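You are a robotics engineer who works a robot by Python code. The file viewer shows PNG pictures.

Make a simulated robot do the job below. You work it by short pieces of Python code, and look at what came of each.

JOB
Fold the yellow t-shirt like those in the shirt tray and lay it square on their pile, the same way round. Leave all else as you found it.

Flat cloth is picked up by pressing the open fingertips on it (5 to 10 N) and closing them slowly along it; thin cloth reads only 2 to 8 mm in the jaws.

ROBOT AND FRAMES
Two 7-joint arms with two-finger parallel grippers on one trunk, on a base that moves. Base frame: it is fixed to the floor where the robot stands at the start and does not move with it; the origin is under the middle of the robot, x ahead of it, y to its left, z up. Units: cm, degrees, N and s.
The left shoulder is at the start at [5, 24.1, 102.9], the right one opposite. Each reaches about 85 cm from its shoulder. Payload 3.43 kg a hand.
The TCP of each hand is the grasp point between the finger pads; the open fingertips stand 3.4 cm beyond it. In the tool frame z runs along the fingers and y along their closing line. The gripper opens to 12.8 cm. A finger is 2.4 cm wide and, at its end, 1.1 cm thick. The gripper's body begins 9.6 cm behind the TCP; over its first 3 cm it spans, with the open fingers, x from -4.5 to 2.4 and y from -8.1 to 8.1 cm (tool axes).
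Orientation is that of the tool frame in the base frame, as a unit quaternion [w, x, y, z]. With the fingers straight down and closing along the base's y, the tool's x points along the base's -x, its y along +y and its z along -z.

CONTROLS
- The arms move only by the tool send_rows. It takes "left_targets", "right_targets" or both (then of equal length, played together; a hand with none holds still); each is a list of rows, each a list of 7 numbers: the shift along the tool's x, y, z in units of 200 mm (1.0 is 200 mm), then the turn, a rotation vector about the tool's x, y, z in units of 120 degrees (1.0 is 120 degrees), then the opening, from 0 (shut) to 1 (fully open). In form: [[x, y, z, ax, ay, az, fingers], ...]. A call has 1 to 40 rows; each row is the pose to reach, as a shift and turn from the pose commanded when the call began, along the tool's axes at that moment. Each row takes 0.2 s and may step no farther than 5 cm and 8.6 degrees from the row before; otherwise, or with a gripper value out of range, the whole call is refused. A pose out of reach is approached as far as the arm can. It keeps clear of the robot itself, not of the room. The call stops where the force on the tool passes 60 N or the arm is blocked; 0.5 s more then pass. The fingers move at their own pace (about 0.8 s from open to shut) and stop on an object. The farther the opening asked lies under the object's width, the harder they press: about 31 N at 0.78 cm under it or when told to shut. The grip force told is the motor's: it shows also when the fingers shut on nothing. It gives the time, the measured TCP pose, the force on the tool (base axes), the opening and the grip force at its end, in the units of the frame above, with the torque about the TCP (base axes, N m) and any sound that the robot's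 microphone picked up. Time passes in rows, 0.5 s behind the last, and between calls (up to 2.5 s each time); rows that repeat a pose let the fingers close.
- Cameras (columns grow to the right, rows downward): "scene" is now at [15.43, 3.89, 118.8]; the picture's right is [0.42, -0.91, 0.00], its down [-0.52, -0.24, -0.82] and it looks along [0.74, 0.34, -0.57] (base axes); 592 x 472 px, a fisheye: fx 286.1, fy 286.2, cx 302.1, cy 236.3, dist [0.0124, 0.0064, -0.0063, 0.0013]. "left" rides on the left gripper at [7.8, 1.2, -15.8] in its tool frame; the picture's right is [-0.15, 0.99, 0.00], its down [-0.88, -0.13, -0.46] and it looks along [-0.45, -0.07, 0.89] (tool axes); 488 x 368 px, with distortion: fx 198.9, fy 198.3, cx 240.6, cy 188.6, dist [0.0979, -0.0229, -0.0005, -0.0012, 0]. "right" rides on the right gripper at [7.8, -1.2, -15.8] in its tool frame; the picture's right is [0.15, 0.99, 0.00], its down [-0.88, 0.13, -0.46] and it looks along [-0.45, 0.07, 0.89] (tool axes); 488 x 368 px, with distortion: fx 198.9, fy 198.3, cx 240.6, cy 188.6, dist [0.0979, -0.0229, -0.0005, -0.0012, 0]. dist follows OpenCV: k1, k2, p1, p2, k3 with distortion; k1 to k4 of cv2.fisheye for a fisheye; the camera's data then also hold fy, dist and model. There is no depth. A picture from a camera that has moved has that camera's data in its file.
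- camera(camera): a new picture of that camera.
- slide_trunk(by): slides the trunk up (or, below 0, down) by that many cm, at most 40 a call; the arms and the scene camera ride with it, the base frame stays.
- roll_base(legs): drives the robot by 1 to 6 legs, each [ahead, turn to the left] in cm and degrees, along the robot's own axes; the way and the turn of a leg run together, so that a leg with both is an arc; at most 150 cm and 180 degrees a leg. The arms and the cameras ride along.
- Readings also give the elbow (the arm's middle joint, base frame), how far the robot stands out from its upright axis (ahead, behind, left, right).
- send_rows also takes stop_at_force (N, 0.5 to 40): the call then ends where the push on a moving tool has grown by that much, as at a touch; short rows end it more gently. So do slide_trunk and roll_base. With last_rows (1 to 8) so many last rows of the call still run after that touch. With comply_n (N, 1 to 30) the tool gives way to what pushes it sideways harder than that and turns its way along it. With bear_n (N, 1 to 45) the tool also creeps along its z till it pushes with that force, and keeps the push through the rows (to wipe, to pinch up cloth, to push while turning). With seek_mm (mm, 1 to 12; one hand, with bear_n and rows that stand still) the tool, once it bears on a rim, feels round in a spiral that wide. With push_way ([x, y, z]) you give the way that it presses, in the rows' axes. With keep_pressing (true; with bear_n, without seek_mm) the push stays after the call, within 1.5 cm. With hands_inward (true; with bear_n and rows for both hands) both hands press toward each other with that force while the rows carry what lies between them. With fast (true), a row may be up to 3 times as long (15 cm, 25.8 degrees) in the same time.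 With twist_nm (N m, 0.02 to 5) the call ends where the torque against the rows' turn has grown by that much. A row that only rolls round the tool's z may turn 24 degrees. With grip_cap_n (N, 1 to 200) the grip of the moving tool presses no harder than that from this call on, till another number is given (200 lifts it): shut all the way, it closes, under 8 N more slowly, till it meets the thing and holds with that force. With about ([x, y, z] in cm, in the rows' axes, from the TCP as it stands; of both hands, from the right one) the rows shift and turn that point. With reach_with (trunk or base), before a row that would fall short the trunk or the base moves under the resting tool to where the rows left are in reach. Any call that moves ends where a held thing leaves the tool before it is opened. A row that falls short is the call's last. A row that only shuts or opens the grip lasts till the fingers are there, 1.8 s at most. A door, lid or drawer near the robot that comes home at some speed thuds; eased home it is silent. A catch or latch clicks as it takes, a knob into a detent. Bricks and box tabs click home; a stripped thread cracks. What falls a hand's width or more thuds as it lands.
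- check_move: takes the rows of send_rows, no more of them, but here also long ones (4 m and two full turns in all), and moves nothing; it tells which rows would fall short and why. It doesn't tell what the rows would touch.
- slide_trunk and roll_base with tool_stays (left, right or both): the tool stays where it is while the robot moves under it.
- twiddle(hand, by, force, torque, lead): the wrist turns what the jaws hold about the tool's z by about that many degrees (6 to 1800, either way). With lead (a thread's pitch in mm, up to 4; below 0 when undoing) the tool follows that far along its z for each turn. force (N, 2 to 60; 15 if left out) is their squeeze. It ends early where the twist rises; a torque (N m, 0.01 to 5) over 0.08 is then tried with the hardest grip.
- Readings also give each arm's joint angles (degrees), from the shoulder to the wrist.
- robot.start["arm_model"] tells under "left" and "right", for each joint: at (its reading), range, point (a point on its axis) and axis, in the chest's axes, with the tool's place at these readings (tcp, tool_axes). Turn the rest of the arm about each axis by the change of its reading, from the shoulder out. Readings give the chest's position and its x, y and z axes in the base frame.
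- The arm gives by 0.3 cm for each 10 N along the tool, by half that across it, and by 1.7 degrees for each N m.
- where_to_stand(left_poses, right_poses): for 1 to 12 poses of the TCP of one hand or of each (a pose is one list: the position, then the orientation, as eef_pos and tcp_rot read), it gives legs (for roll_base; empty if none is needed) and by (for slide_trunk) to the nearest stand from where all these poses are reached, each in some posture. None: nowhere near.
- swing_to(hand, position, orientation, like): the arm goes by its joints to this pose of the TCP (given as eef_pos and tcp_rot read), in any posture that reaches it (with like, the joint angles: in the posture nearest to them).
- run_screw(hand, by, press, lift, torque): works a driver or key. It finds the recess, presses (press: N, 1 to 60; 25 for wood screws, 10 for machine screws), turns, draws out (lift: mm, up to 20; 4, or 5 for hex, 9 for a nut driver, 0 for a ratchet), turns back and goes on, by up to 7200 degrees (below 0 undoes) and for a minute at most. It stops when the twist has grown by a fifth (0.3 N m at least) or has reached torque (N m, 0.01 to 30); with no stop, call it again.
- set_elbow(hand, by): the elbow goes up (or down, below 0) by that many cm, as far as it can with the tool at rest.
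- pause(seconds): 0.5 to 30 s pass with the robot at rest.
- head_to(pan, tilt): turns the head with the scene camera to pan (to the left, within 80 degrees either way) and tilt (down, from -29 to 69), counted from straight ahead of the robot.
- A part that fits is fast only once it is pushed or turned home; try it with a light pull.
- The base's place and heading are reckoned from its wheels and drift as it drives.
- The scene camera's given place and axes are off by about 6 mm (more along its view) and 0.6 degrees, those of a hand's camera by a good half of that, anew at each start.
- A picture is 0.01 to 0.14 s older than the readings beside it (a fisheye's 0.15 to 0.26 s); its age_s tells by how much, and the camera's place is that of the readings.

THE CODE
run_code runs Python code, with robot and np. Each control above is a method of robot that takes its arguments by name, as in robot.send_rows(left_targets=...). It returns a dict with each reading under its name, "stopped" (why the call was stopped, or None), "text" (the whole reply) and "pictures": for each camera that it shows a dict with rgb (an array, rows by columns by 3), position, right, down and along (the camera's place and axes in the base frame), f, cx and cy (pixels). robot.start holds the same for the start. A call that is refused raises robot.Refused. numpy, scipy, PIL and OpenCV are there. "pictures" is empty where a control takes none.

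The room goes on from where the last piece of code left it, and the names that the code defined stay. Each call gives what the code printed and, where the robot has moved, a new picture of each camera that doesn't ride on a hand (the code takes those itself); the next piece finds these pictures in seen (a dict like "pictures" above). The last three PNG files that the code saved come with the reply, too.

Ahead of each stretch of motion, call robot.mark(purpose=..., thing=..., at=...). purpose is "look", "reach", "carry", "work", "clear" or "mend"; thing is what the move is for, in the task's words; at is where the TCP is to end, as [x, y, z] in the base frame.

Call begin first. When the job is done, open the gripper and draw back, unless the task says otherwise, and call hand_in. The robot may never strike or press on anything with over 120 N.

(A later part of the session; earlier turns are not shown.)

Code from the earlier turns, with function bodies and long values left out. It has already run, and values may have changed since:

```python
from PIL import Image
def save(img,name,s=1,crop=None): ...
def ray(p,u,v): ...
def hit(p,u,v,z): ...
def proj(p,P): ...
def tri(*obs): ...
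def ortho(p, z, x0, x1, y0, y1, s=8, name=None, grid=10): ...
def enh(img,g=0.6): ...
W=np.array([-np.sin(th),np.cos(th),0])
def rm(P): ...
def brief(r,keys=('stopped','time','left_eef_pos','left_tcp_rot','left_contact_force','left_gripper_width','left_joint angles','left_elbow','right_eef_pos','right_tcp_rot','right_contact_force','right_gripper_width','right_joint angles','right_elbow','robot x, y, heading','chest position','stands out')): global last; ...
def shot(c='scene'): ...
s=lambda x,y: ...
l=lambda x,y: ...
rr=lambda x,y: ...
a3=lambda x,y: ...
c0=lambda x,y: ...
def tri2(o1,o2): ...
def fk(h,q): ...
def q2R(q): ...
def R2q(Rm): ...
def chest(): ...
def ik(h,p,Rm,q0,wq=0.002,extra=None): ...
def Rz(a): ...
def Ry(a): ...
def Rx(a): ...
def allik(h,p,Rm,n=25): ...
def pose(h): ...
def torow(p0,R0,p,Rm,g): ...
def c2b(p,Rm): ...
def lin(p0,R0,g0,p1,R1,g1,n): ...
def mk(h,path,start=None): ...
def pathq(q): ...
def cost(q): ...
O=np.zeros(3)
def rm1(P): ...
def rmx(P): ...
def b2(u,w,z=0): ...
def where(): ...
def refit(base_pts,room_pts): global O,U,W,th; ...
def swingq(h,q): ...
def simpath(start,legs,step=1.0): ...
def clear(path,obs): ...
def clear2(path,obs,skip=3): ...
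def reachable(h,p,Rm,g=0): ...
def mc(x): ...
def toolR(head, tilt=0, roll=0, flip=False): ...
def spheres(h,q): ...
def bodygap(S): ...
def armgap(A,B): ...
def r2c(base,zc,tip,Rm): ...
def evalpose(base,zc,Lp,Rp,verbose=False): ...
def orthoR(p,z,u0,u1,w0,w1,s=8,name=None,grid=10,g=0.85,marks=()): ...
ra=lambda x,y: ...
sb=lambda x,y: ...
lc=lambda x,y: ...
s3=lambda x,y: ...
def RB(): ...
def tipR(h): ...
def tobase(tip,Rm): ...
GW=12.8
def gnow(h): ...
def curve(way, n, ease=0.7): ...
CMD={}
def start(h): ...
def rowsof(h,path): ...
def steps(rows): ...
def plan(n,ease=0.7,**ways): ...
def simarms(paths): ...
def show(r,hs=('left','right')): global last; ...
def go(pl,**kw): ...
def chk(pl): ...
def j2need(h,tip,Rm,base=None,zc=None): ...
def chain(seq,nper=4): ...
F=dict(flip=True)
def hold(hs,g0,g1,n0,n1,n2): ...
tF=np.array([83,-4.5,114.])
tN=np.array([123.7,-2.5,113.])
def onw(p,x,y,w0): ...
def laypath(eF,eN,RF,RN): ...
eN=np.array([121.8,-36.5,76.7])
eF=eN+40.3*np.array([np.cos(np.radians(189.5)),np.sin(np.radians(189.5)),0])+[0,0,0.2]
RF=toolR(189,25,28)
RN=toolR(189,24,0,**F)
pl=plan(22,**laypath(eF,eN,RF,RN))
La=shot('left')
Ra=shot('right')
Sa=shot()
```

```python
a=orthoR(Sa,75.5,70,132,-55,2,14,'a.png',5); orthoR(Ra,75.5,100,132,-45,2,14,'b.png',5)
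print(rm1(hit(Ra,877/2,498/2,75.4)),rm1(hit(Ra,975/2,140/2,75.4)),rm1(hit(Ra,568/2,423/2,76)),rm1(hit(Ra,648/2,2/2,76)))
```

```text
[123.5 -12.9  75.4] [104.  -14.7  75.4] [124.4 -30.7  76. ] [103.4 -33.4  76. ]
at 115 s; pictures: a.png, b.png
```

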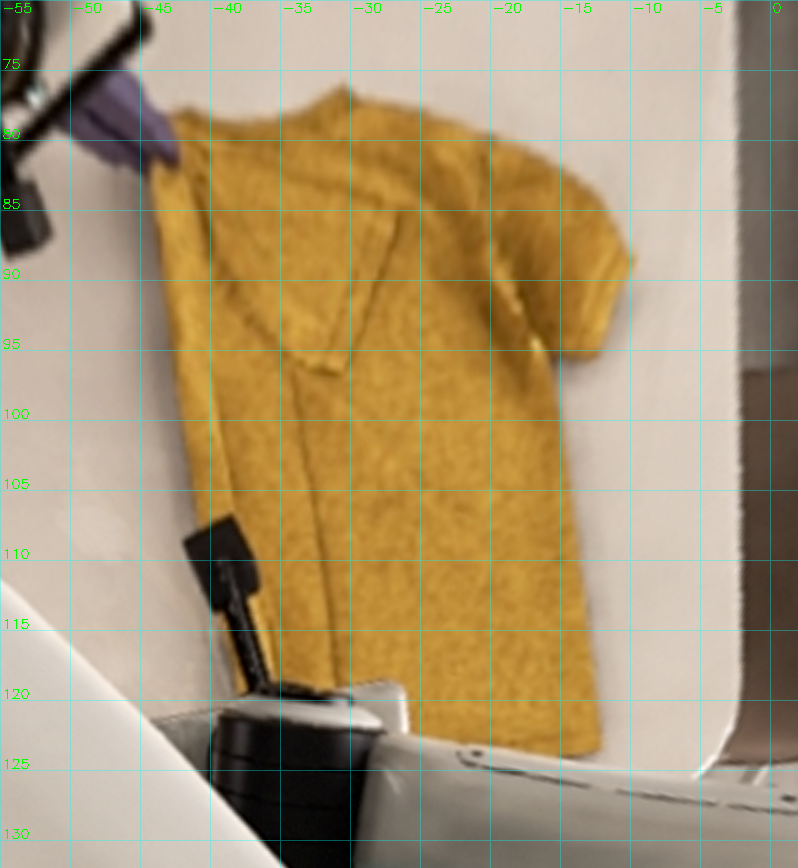

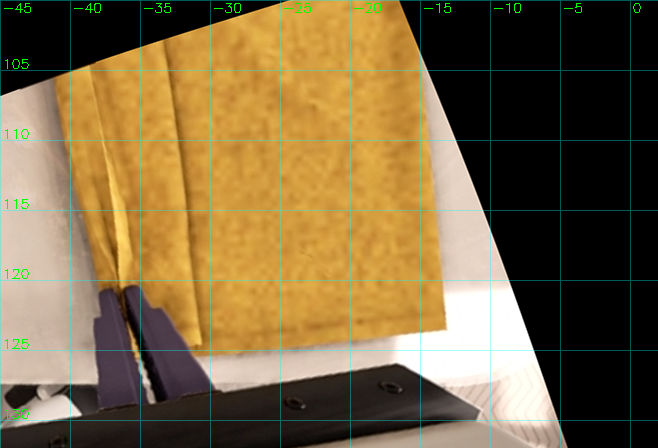

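```python
robot.mark(purpose='clear',thing='yellow t-shirt: let go of the first fold',at=b2(82,-45,86))
pl=plan(5,ease=0.3,left=[0,(0.7,eF+[0,-0.6,0.1],RF,3),(1,eF+[0,-1.2,0.6],RF,3.6)],right=[0,(0.7,eN+[0,-0.2,0.2],RN,3),(1,eN+[0,-0.4,0.7],RN,3.6)])
r=go(pl)
hS=np.array([89,-12.5,84.]); hH=np.array([120,-14.5,84.])
RS=toolR(190,22); RH=toolR(187,12,**F)
pl=plan(18,left=[3.6,(0.25,eF+[1.5,-3,7],toolR(189,25,24),4),(0.65,[86,-27,87],toolR(190,23,10),5),(1,hS,RS,5)],
           right=[3.6,(0.25,eN+[1,0,7],RN,4),(0.65,[121,-24,86],toolR(188,17,**F),5),(1,hH,RH,5)])
chk(pl)
robot.mark(purpose='reach',thing='yellow t-shirt: free sleeve and hem corner',at=tobase(hS,RS)[0].round(1).tolist())
r=go(pl)
La=shot('left');Ra=shot('right');Sa=shot()
save(La['rgb'],'l.png',2);save(Ra['rgb'],'r.png',2); orthoR(Sa,75.5,70,132,-55,2,14,'a.png',5)
```

```text
left max step (np.float64(0.5), np.float64(0.0))
right max step (np.float64(0.4), np.float64(0.0))
stopped None t 116.0 base (153.7, -41.5, 130.1) zc 114.73
  left tip [82.23, -44.17, 77.45] z [-0.48, 0.36, -0.8] F [-0.4, 1.3, 0.8] w 3.54 grip 0.0 q [-1.9, 101.8, -40.8, 106.3, 38.0, -18.8, 123.6] elb [107.5 -71.7 119.9]
  right tip [121.43, -36.89, 77.39] z [-0.4, -0.07, -0.91] F [0.5, -0.2, 0.4] w 3.57 grip 0.1 q [81.4, -17.5, -109.5, 104.3, -126.2, 67.1, 73.4] elb [142.1  -7.6 109.6]
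>> ["left joints allow a turn about the tool's z of: [360.0, -60.0]", "right joints allow a turn about the tool's z of: [140.0, 0.0]"]
left max step (np.float64(4.9), np.float64(3.0))
right max step (np.float64(3.0), np.float64(1.7))
left hand would fall short: row 15, 16, 17, 18 (row 15: joint 1, 2 at its end (1 is at the shoulder); short by 1.7 cm and 1.0 degrees; another posture of the arm reaches the last pose; with reach_with the robot looks for a place from which the rows are in reach)
right hand would fall short: row 4, 5 (row 4: the arm would meet the robot's body; short by 0.5 cm and 0.0 degrees; another posture of the arm reaches the last pose; with reach_with the robot looks for a place from which the rows are in reach)
stopped None t 117.5 base (153.7, -41.5, 130.1) zc 114.73
  left tip [83.5, -45.89, 83.22] z [-0.48, 0.31, -0.82] F [-0.6, -0.2, 0.2] w 3.87 grip 0.1 q [-2.5, 117.5, -42.1, 113.7, 46.6, -15.1, 125.0] elb [109.3 -69.8 128. ]
  right tip [122.32, -36.89, 81.72] z [-0.4, -0.07, -0.91] F [-0.4, 0.1, 0.4] w 3.98 grip 0.2 q [85.4, -16.0, -103.6, 109.2, -121.7, 71.5, 73.3] elb [142.   -6.6 112. ]
>> ["right hand out of reach, approached as far as the arm can: row 5 (row 5: the arm would meet the robot's body; short by 1.5 cm and 0.0 degrees)", "left joints allow a turn about the tool's z of: [360.0, -70.0]", "right joints allow a turn about the tool's z of: [100.0, -10.0]"]
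at 118 s; pictures: scene, l.png, r.png, a.png
```

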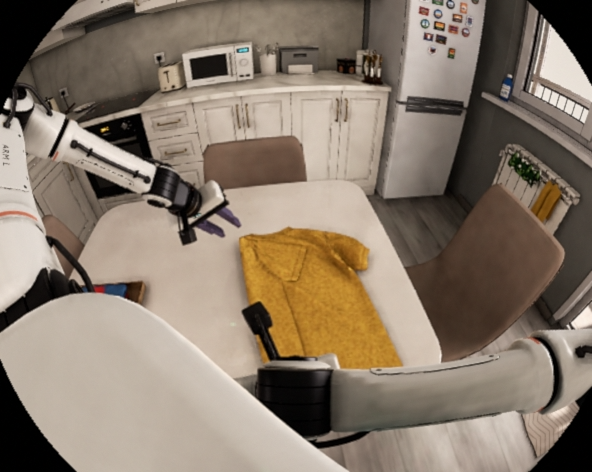

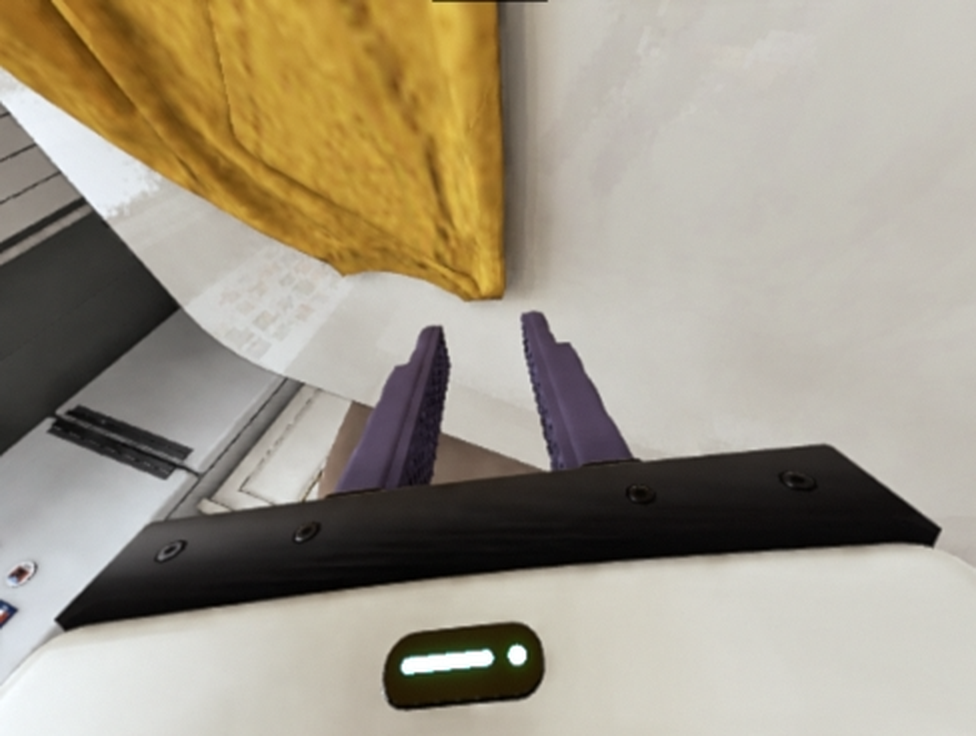

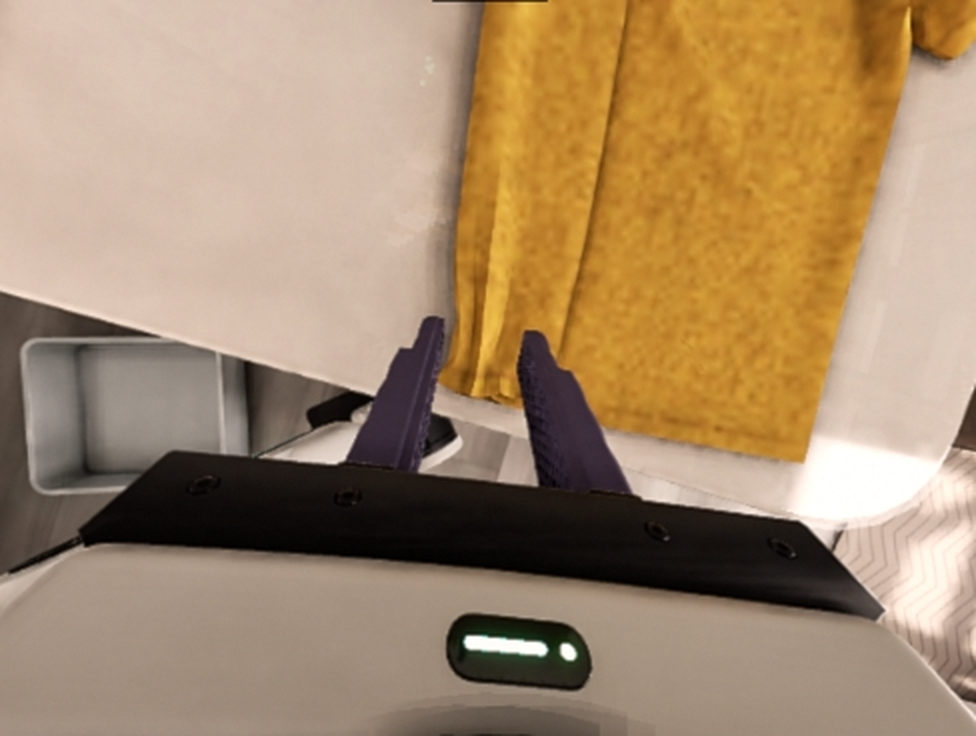

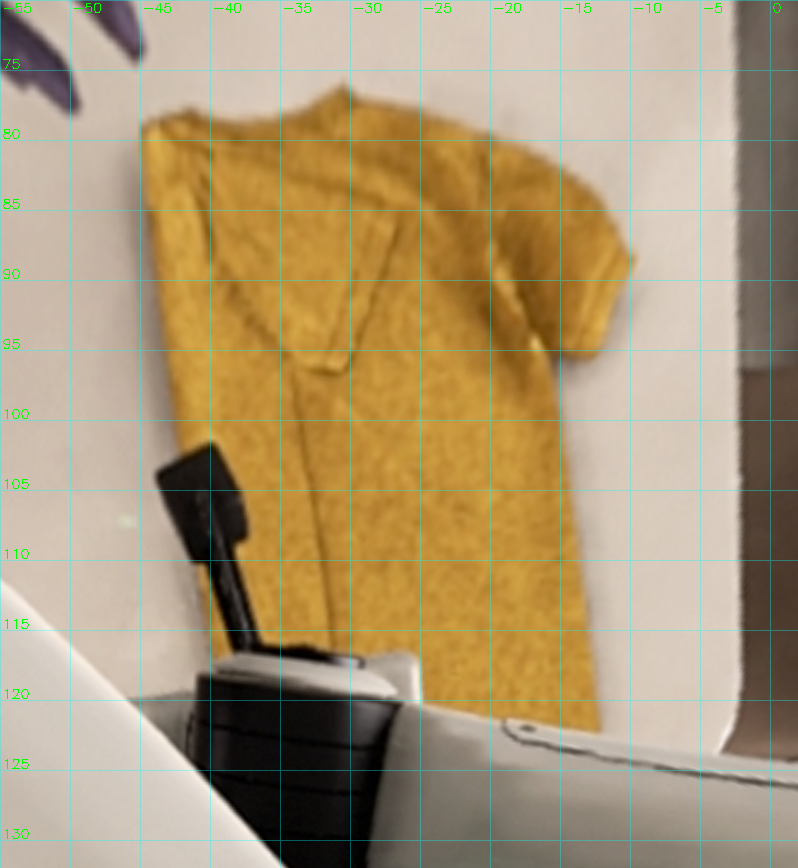

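```python
def safe(pl,**kw):
    t=robot.check_move(**pl[0])['text']
    if 'every row' not in t: print('NOT RUN:',t); return None
    return go(pl,**kw)
CMD.clear(); tl,Rl0=tipR('left'); tr,Rr0=tipR('right')
for mid in ([(0.4,[82,-36,82.5],toolR(189,25,30),5)],[(0.4,[78,-36,83],toolR(189,30,28),5)],[(0.3,[86,-40,82],toolR(189,35,35),5),(0.65,[87,-26,83],toolR(189,30,25),5)]):
    pl=plan(16,left=mid+[(1,hS,RS,5)],right=[(0.3,tr+[-0.5,6,2],toolR(188,22,**F),4.5),(1,hH,RH,5)]); chk(pl)
```

```text
left max step (np.float64(3.4), np.float64(4.6))
right max step (np.float64(1.9), np.float64(1.2))
left hand would fall short: row 14, 15, 16 (row 14: joint 1, 2 at its end (1 is at the shoulder); short by 2.0 cm and 3.0 degrees; another posture of the arm reaches the last pose; with reach_with the robot looks for a place from which the rows are in reach)
left max step (np.float64(3.6), np.float64(4.5))
right max step (np.float64(1.9), np.float64(1.2))
left hand would fall short: row 14, 15, 16 (row 14: joint 1, 2 at its end (1 is at the shoulder); short by 2.9 cm and 4.0 degrees; another posture of the arm reaches the last pose; with reach_with the robot looks for a place from which the rows are in reach)
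left max step (np.float64(3.9), np.float64(5.1))
right max step (np.float64(1.9), np.float64(1.2))
every row is in reach
at 118 s; pictures: scene
```

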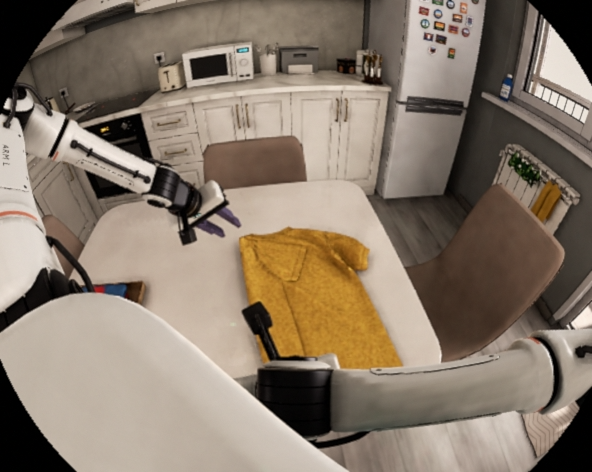

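```python
robot.mark(purpose='reach',thing='yellow t-shirt: free sleeve and hem corner',at=tobase(hS,RS)[0].round(1).tolist())
r=safe(pl)
La=shot('left');Ra=shot('right');Sa=shot()
save(enh(La['rgb'],0.85),'l.png',2);save(Ra['rgb'],'r.png',2); 
a=orthoR(La,75.5,72,105,-48,0,16,None,5); b=orthoR(Ra,75.5,100,130,-48,0,16,None,5); Image.fromarray(np.vstack([a,b])).save('a.png')
```

```text
stopped None t 121.5 base (153.7, -41.5, 130.1) zc 114.7
  left tip [89.19, -12.72, 83.97] z [-0.37, -0.07, -0.93] F [0.5, -0.3, 0.1] w 5.04 grip 0.0 q [69.3, 25.2, -60.9, 63.5, 41.8, -98.7, 88.0] elb [105.4 -40.  105.5]
  right tip [120.08, -14.33, 83.95] z [-0.21, -0.02, -0.98] F [0.6, 0.6, 0.7] w 5.0 grip 0.2 q [90.9, 7.8, -98.9, 95.5, -96.5, 70.9, 32.6] elb [150.5   3.  115.1]
>> ["left joints allow a turn about the tool's z of: [270.0, -130.0]", "right joints allow a turn about the tool's z of: [140.0, -200.0]"]
at 122 s; pictures: scene, l.png, r.png, a.png
```

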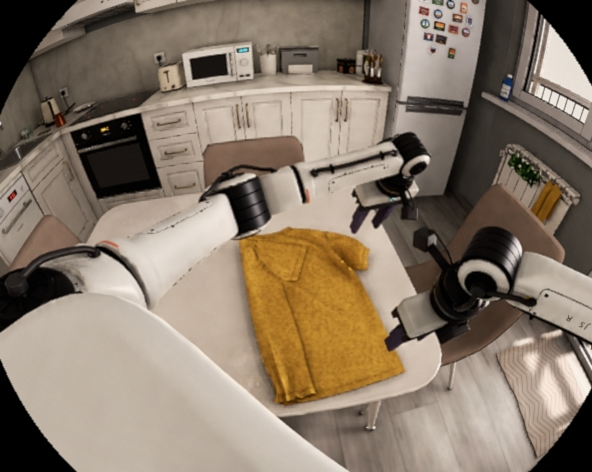

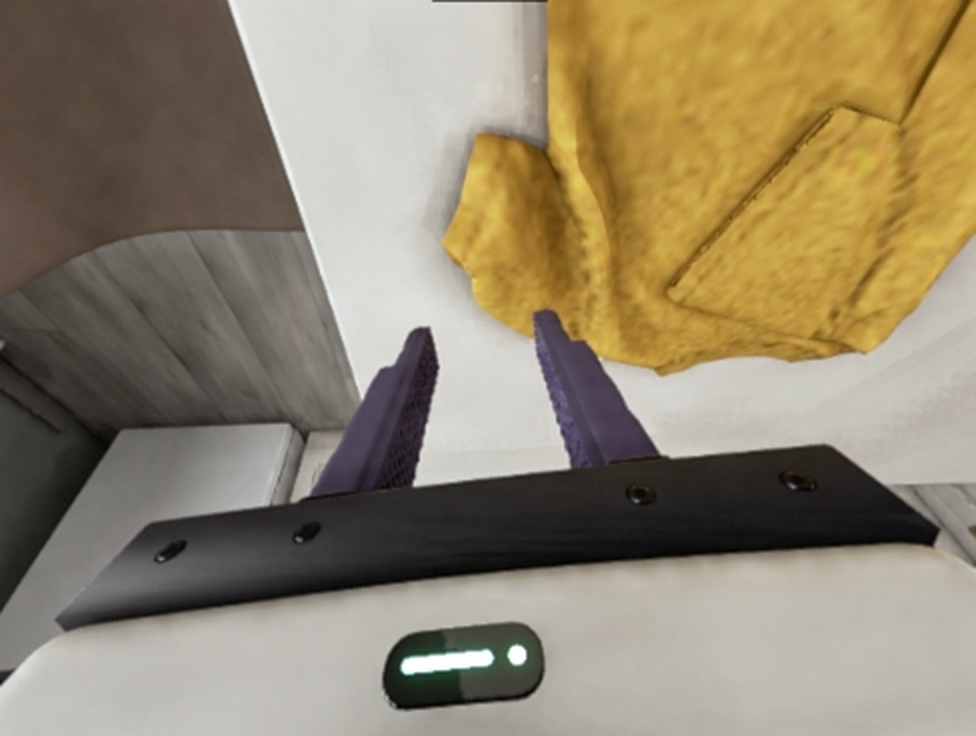

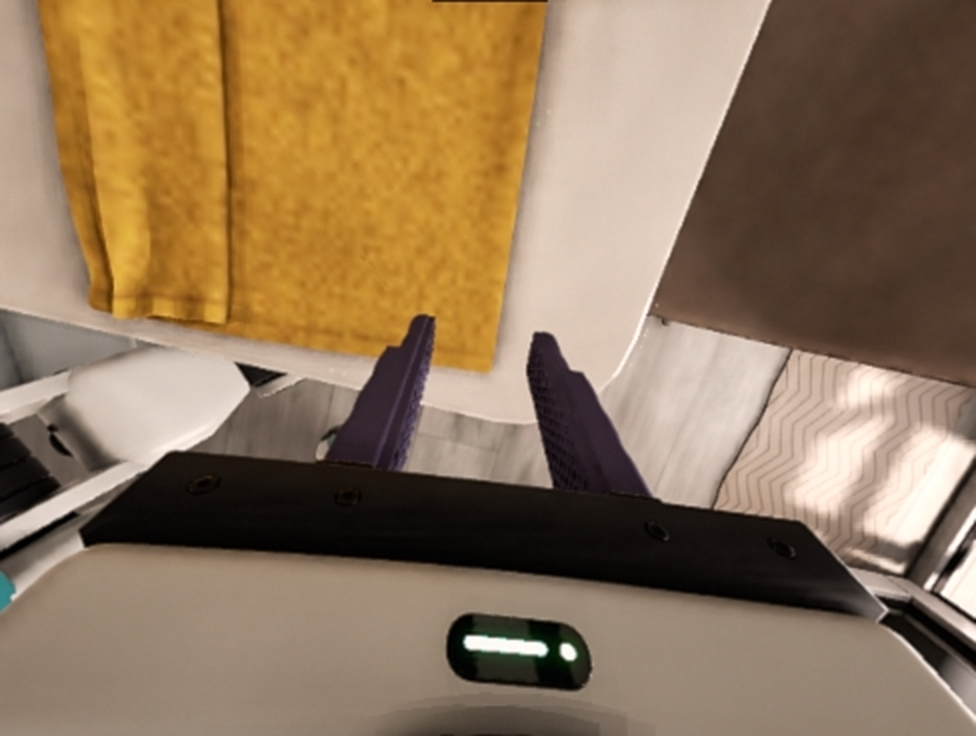

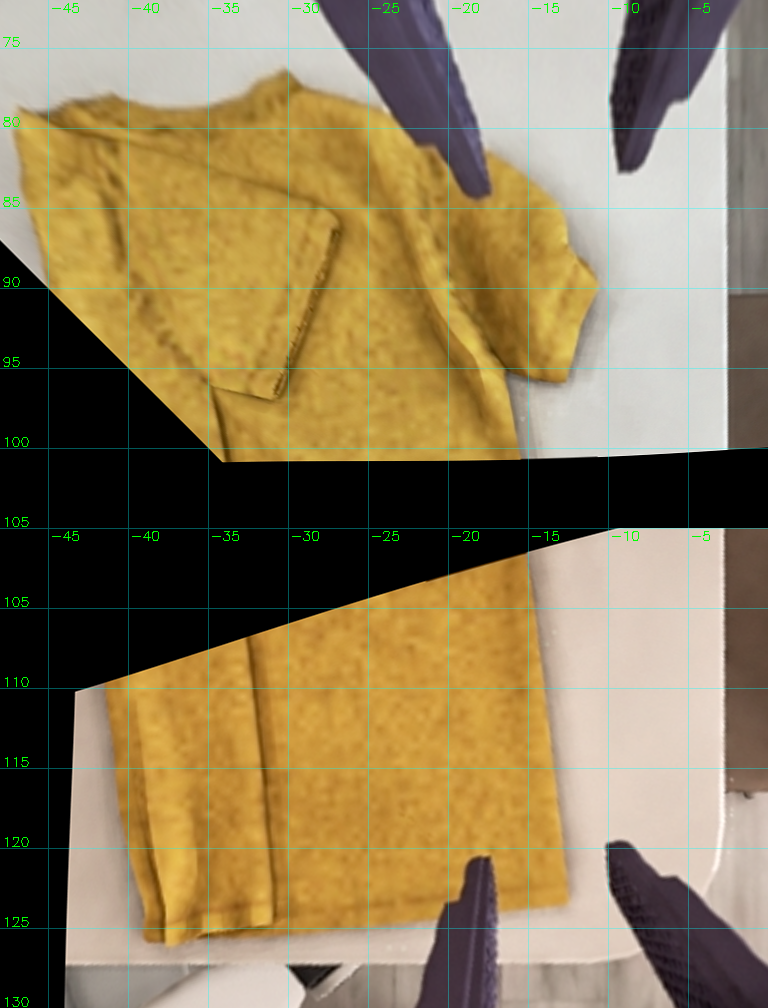

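```python
save(enh(Sa['rgb'],0.8),'a.png',9,(280,210,390,300)); save(enh(La['rgb'],0.8),'b.png',8,(205,40,345,195))
```

```text
at 122 s; pictures: a.png, b.png
```

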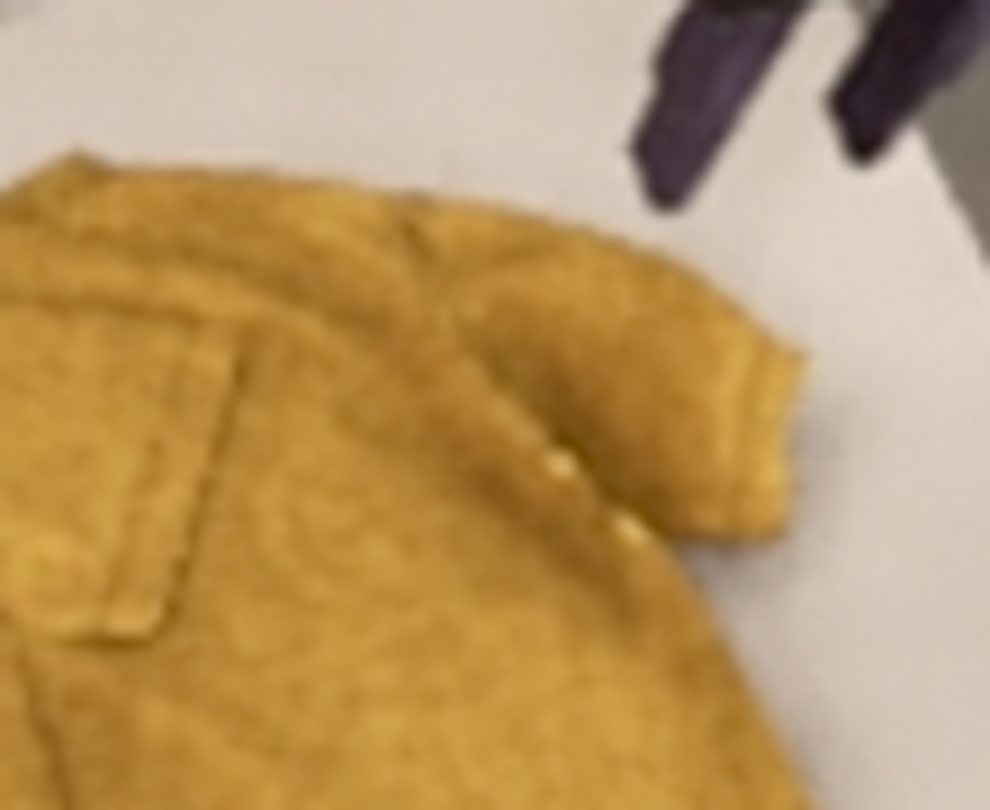

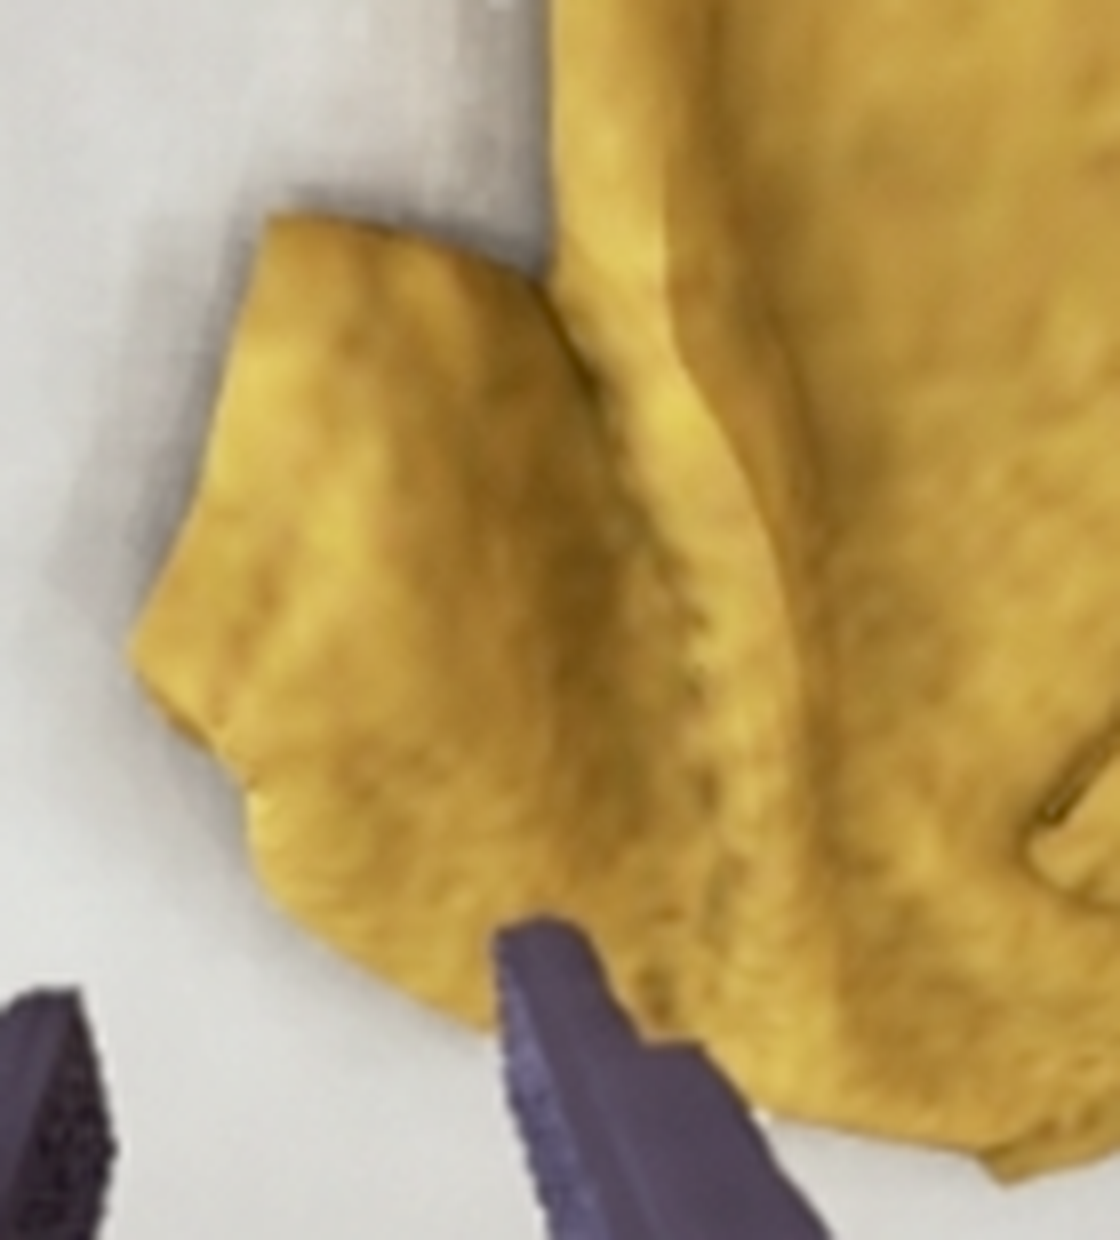

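```python
sa=lambda x,y:(Sa,280+x/9,210+y/9); lb=lambda x,y:(La,205+x/8,40+y/8)
for n,o in dict(cuffTop=[sa(806,352),lb(130,655)],cuffLow=[sa(783,535),lb(268,215)],pit=[sa(672,542),lb(552,285)],collar=[sa(78,152),lb(1005,1185)],s1top=[sa(243,322),lb(1030,845)],s1low=[sa(158,636),(La,838/2,107/2)]).items():
    X,e=tri(*o);print(n,rm1(X),e)
for z in (75.5,76.2): print(z,'left edge R',[rm1(hit(Ra,x/2,y/2,z))[:2].tolist() for x,y in [(38,2),(60,150),(90,300)]],'right edge',[rm1(hit(Ra,x/2,y/2,z))[:2].tolist() for x,y in [(545,2),(490,372)]],'L',[rm1(hit(La,x/2,y/2,z))[:2].tolist() for x,y in [(868,352),(974,240)]])
orthoR(Sa,75.8,70,132,-55,2,14,'a.png',5)
```

```text
cuffTop [ 91.3 -10.8  78.3] [0.03, 0.03]
cuffLow [ 96.1 -12.6  76.1] [0.07, 0.07]
pit [ 95.7 -16.1  76.4] [0.4, 0.4]
collar [ 76.2 -30.4  75.4] [0.04, 0.04]
s1top [ 86.4 -26.4  76.6] [0.21, 0.21]
s1low [ 97.2 -30.4  76.2] [0.07, 0.07]
75.5 left edge R [[109.8, -41.4], [116.8, -40.5], [125.4, -38.9]] right edge [[101.6, -15.2], [123.5, -12.4]] L [[78.9, -47.0], [89.3, -45.6]]
76.2 left edge R [[109.9, -40.8], [116.8, -39.9], [125.2, -38.4]] right edge [[102.0, -15.2], [123.3, -12.5]] L [[79.6, -45.9], [89.8, -44.6]]
at 122 s; pictures: a.png
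```

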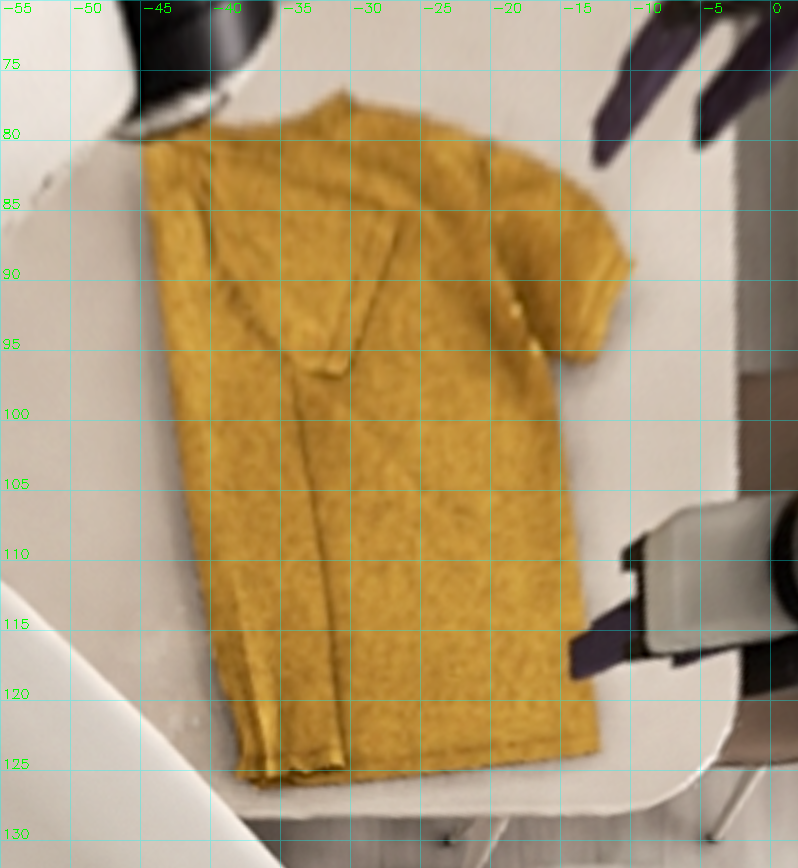

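```python
RS=toolR(182,22); RH=toolR(187,15,**F)
pS=np.array([89.8,-11.6,75.55]); pH=np.array([120.0,-13.6,75.4])
robot.mark(purpose='reach',thing='yellow t-shirt: pinch the free cuff and hem corner',at=tobase(pS,RS)[0].round(1).tolist())
pl=plan(8,left=[5,(0.6,pS+[0.8,0,3.5],RS,5.6),(1,pS-0.7*RS[:,2],RS,5.6)],right=[5,(0.6,pH+[0.5,0,3.5],RH,4.2),(1,pH-0.6*RH[:,2],RH,4.2)])
r=safe(pl)
if r:
    r=robot.send_rows(left_targets=[[0,0,0,0,0,0,5.6/GW]]*7,right_targets=[[0,0,0,0,0,0,4.2/GW]]*7,bear_n=8); CMD.clear(); show(r)
    La=shot('left');Ra=shot('right'); save(enh(La['rgb'],0.85),'l.png',2);save(Ra['rgb'],'r.png',2)
```

```text
left max step (np.float64(1.4), np.float64(2.4))
right max step (np.float64(1.4), np.float64(0.9))
stopped None t 124.1 base (153.7, -41.5, 130.1) zc 114.7
  left tip [90.16, -11.7, 75.99] z [-0.38, -0.01, -0.93] F [0.3, 0.1, 0.2] w 5.54 grip 0.0 q [61.8, 24.6, -62.6, 62.5, 38.9, -87.9, 83.7] elb [106.5 -40.9 101.8]
  right tip [120.22, -13.4, 76.0] z [-0.26, -0.03, -0.97] F [0.3, 1.2, -0.4] w 4.16 grip 0.1 q [82.7, 9.6, -105.0, 94.6, -107.7, 61.9, 33.9] elb [151.2   3.3 110.4]
>> ["left joints allow a turn about the tool's z of: [270.0, -130.0]", "right joints allow a turn about the tool's z of: [180.0, -210.0]"]
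stopped None t 125.7 base (153.7, -41.5, 130.1) zc 114.65
  left tip [89.81, -11.65, 75.61] z [-0.38, -0.02, -0.93] F [1.7, -0.1, 8.3] w 5.54 grip 0.1 q [61.8, 23.8, -62.7, 60.5, 38.5, -87.1, 83.0] elb [106.8 -40.4 101.8]
  right tip [119.96, -13.45, 75.48] z [-0.26, -0.03, -0.96] F [1.7, 0.9, 8.0] w 4.15 grip 0.1 q [81.9, 9.0, -105.1, 93.2, -107.8, 61.2, 33.1] elb [151.    3.3 109.8]
>> ['left_mean force: [1.28, 0.53, 4.99]', 'right_mean force: [0.76, 0.95, 4.66]', "left joints allow a turn about the tool's z of: [260.0, -130.0]", "right joints allow a turn about the tool's z of: [180.0, -210.0]"]
at 126 s; pictures: scene, l.png, r.png
```

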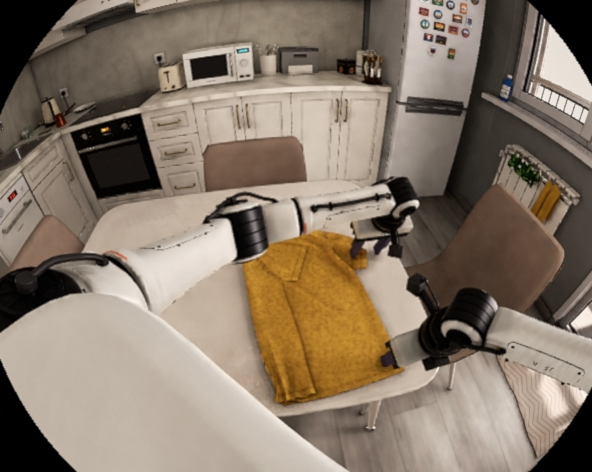

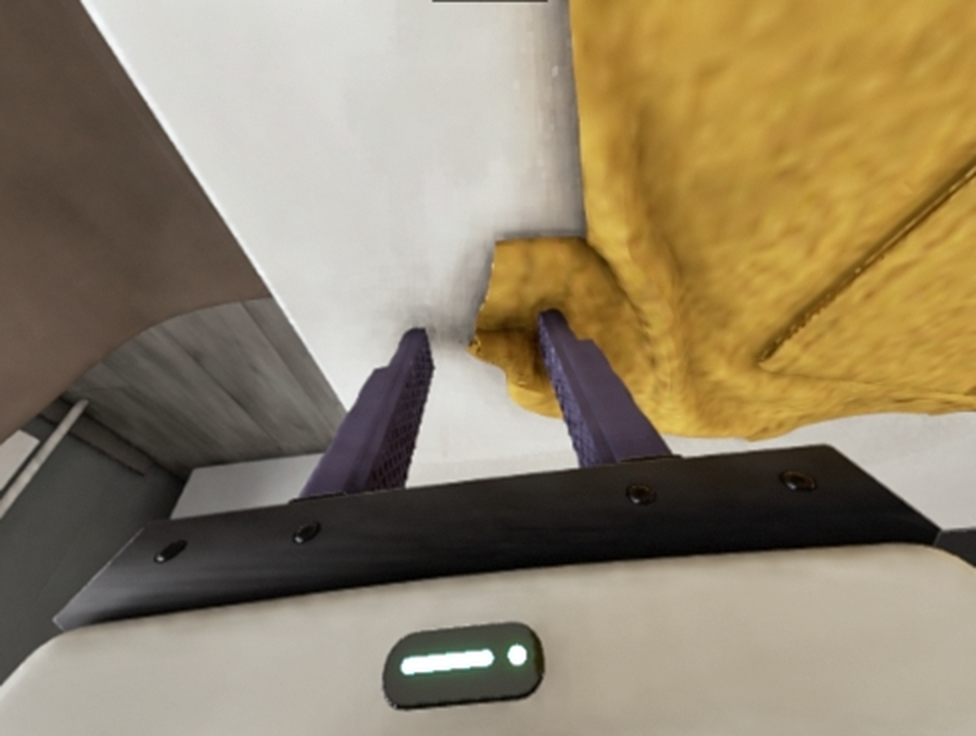

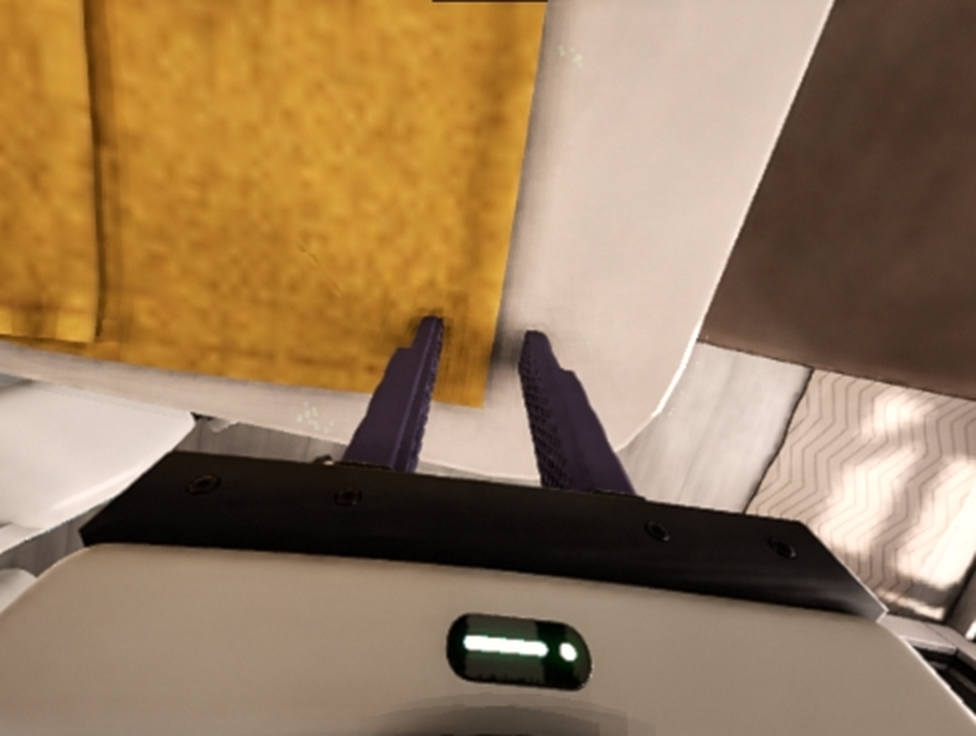

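```python
def closerows(h,g0,shift,n0=1,n1=11,n2=4):
    p,R0=pose(h); d=R0.T@(RB()@np.asarray(shift,float))/20; d[2]=0
    ts=[0]*n0+list(np.linspace(0,1,n1+1)[1:])+[1]*n2
    return [[float(d[0]*t),float(d[1]*t),0,0,0,0,float(g0*(1-t)/GW)] for t in ts]
r=robot.send_rows(left_targets=closerows('left',5.6,[0,-0.3,0]),right_targets=closerows('right',4.2,[0.17,-1.4,0]),bear_n=7); CMD.clear(); show(r)
La=shot('left');Ra=shot('right');Sa=shot(); save(enh(La['rgb'],0.85),'l.png',2);save(Ra['rgb'],'r.png',2); orthoR(Sa,75.8,70,132,-55,2,14,'a.png',5)
```

```text
stopped None t 129.1 base (153.7, -41.5, 130.1) zc 114.65
  left tip [89.82, -11.98, 75.61] z [-0.38, -0.02, -0.93] F [0.0, -2.0, 8.4] w 0.47 grip 6.4 q [61.4, 24.5, -62.4, 61.7, 38.2, -87.3, 83.3] elb [106.4 -41.  101.8]
  right tip [120.1, -14.83, 75.3] z [-0.26, -0.03, -0.96] F [-0.9, 1.3, 6.8] w 0.28 grip 15.3 q [81.8, 7.9, -105.3, 94.6, -109.4, 61.8, 35.9] elb [150.6   2.9 109.6]
>> ['left_mean force: [0.35, -1.51, 7.84]', 'right_mean force: [-1.07, 1.45, 7.44]', "left joints allow a turn about the tool's z of: [260.0, -130.0]", "right joints allow a turn about the tool's z of: [170.0, -210.0]"]
at 129 s; pictures: scene, l.png, r.png, a.png
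```

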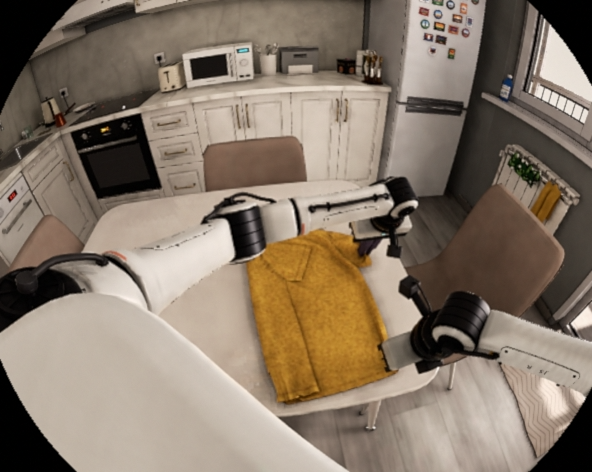

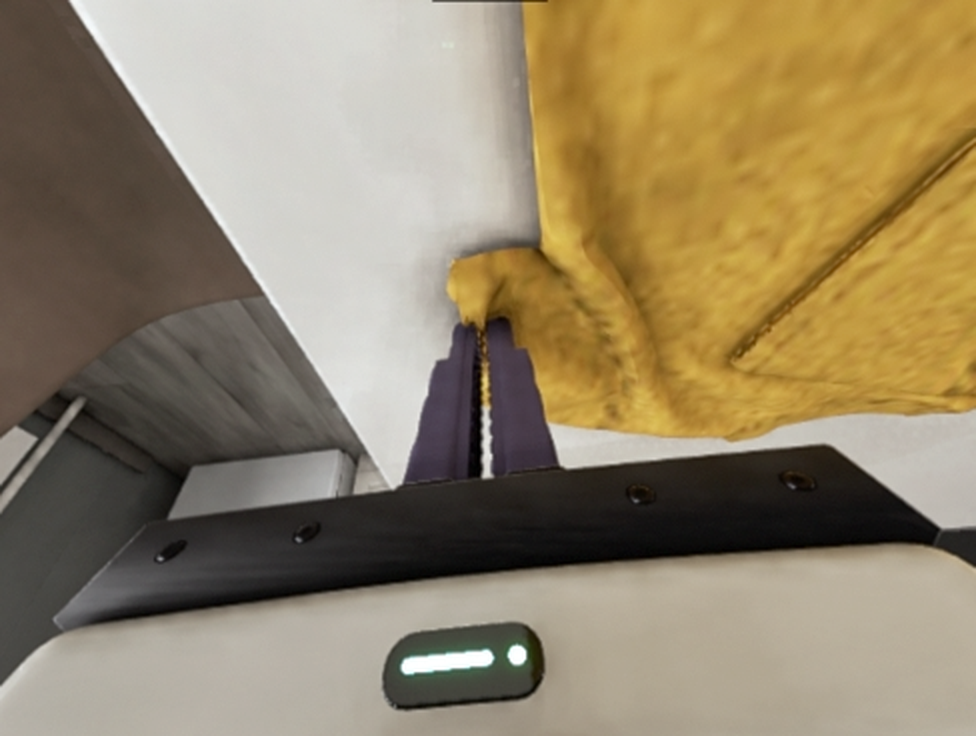

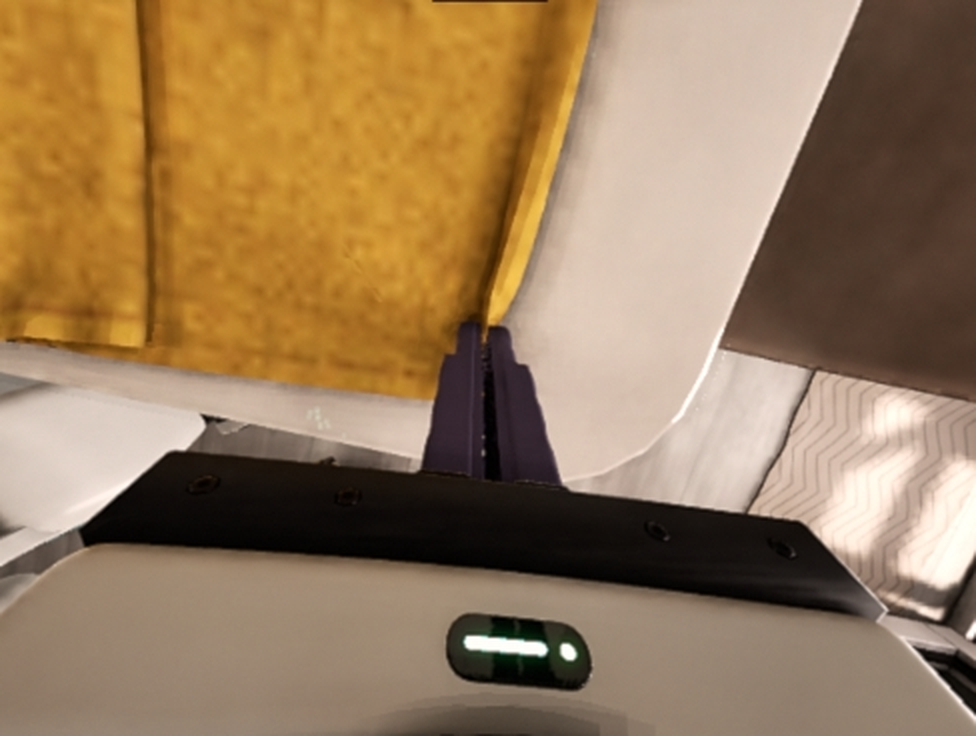

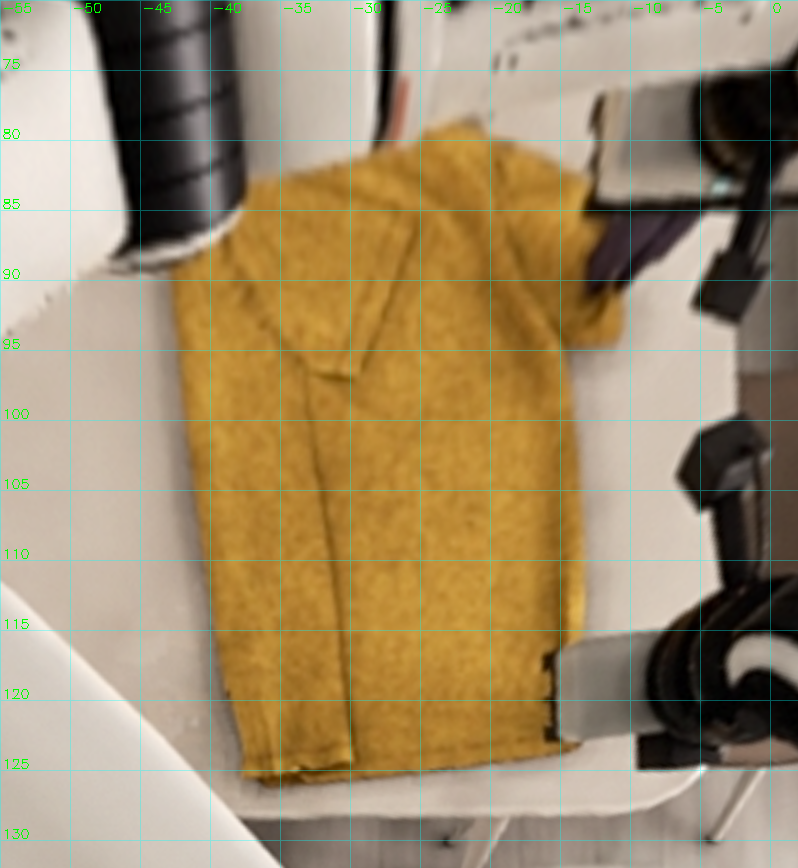

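```python
s0,_=tipR('left'); h0,_=tipR('right')
eS=np.array([91.6,-34.0,77.8]); eH=np.array([121.1,-22.2,76.9])
RS1=toolR(194,20,25); RH1=toolR(188,18,20,**F)
robot.mark(purpose='work',thing='yellow t-shirt: fold the second side over',at=tobase(eS,RS1)[0].round(1).tolist())
pl=plan(18,left=[0,(0.2,s0+[0.1,-1.2,5.2],toolR(183,22,-3),0),(0.52,[90.6,-23,86],toolR(188,21,6),0),(0.8,[91.3,-31.3,82.5],toolR(192,20,18),0),(1,eS,RS1,0)],
 right=[0,(0.2,h0+[0.05,-0.5,2],RH,0),(0.52,[120.6,-18.4,79.3],toolR(187.5,16,6,**F),0),(0.8,[120.9,-21.2,78.3],toolR(188,17,15,**F),0),(1,eH,RH1,0)])
r=safe(pl)
La=shot('left');Ra=shot('right');Sa=shot(); save(enh(La['rgb'],0.85),'l.png',2);save(Ra['rgb'],'r.png',2); orthoR(Sa,76,70,132,-55,2,14,'a.png',5)
```

```text
left max step (np.float64(3.1), np.float64(3.4))
right max step (np.float64(1.0), np.float64(2.5))
stopped None t 133.7 base (153.7, -41.5, 130.1) zc 114.74
  left tip [91.59, -34.04, 77.23] z [-0.42, 0.31, -0.85] F [1.1, 0.7, 0.3] w 0.39 grip 4.3 q [21.2, 82.2, -46.4, 119.8, 40.9, -55.4, 118.7] elb [106.5 -70.5 110. ]
  right tip [121.2, -22.26, 76.64] z [-0.35, 0.27, -0.9] F [-0.9, 0.1, 0.6] w 0.3 grip 14.8 q [84.8, -11.6, -112.5, 102.4, -125.8, 78.9, 62.6] elb [143.4  -4.5 111.3]
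>> ["left joints allow a turn about the tool's z of: [290.0, -50.0]", "right joints allow a turn about the tool's z of: [140.0, -60.0]"]
at 134 s; pictures: scene, l.png, r.png, a.png
```

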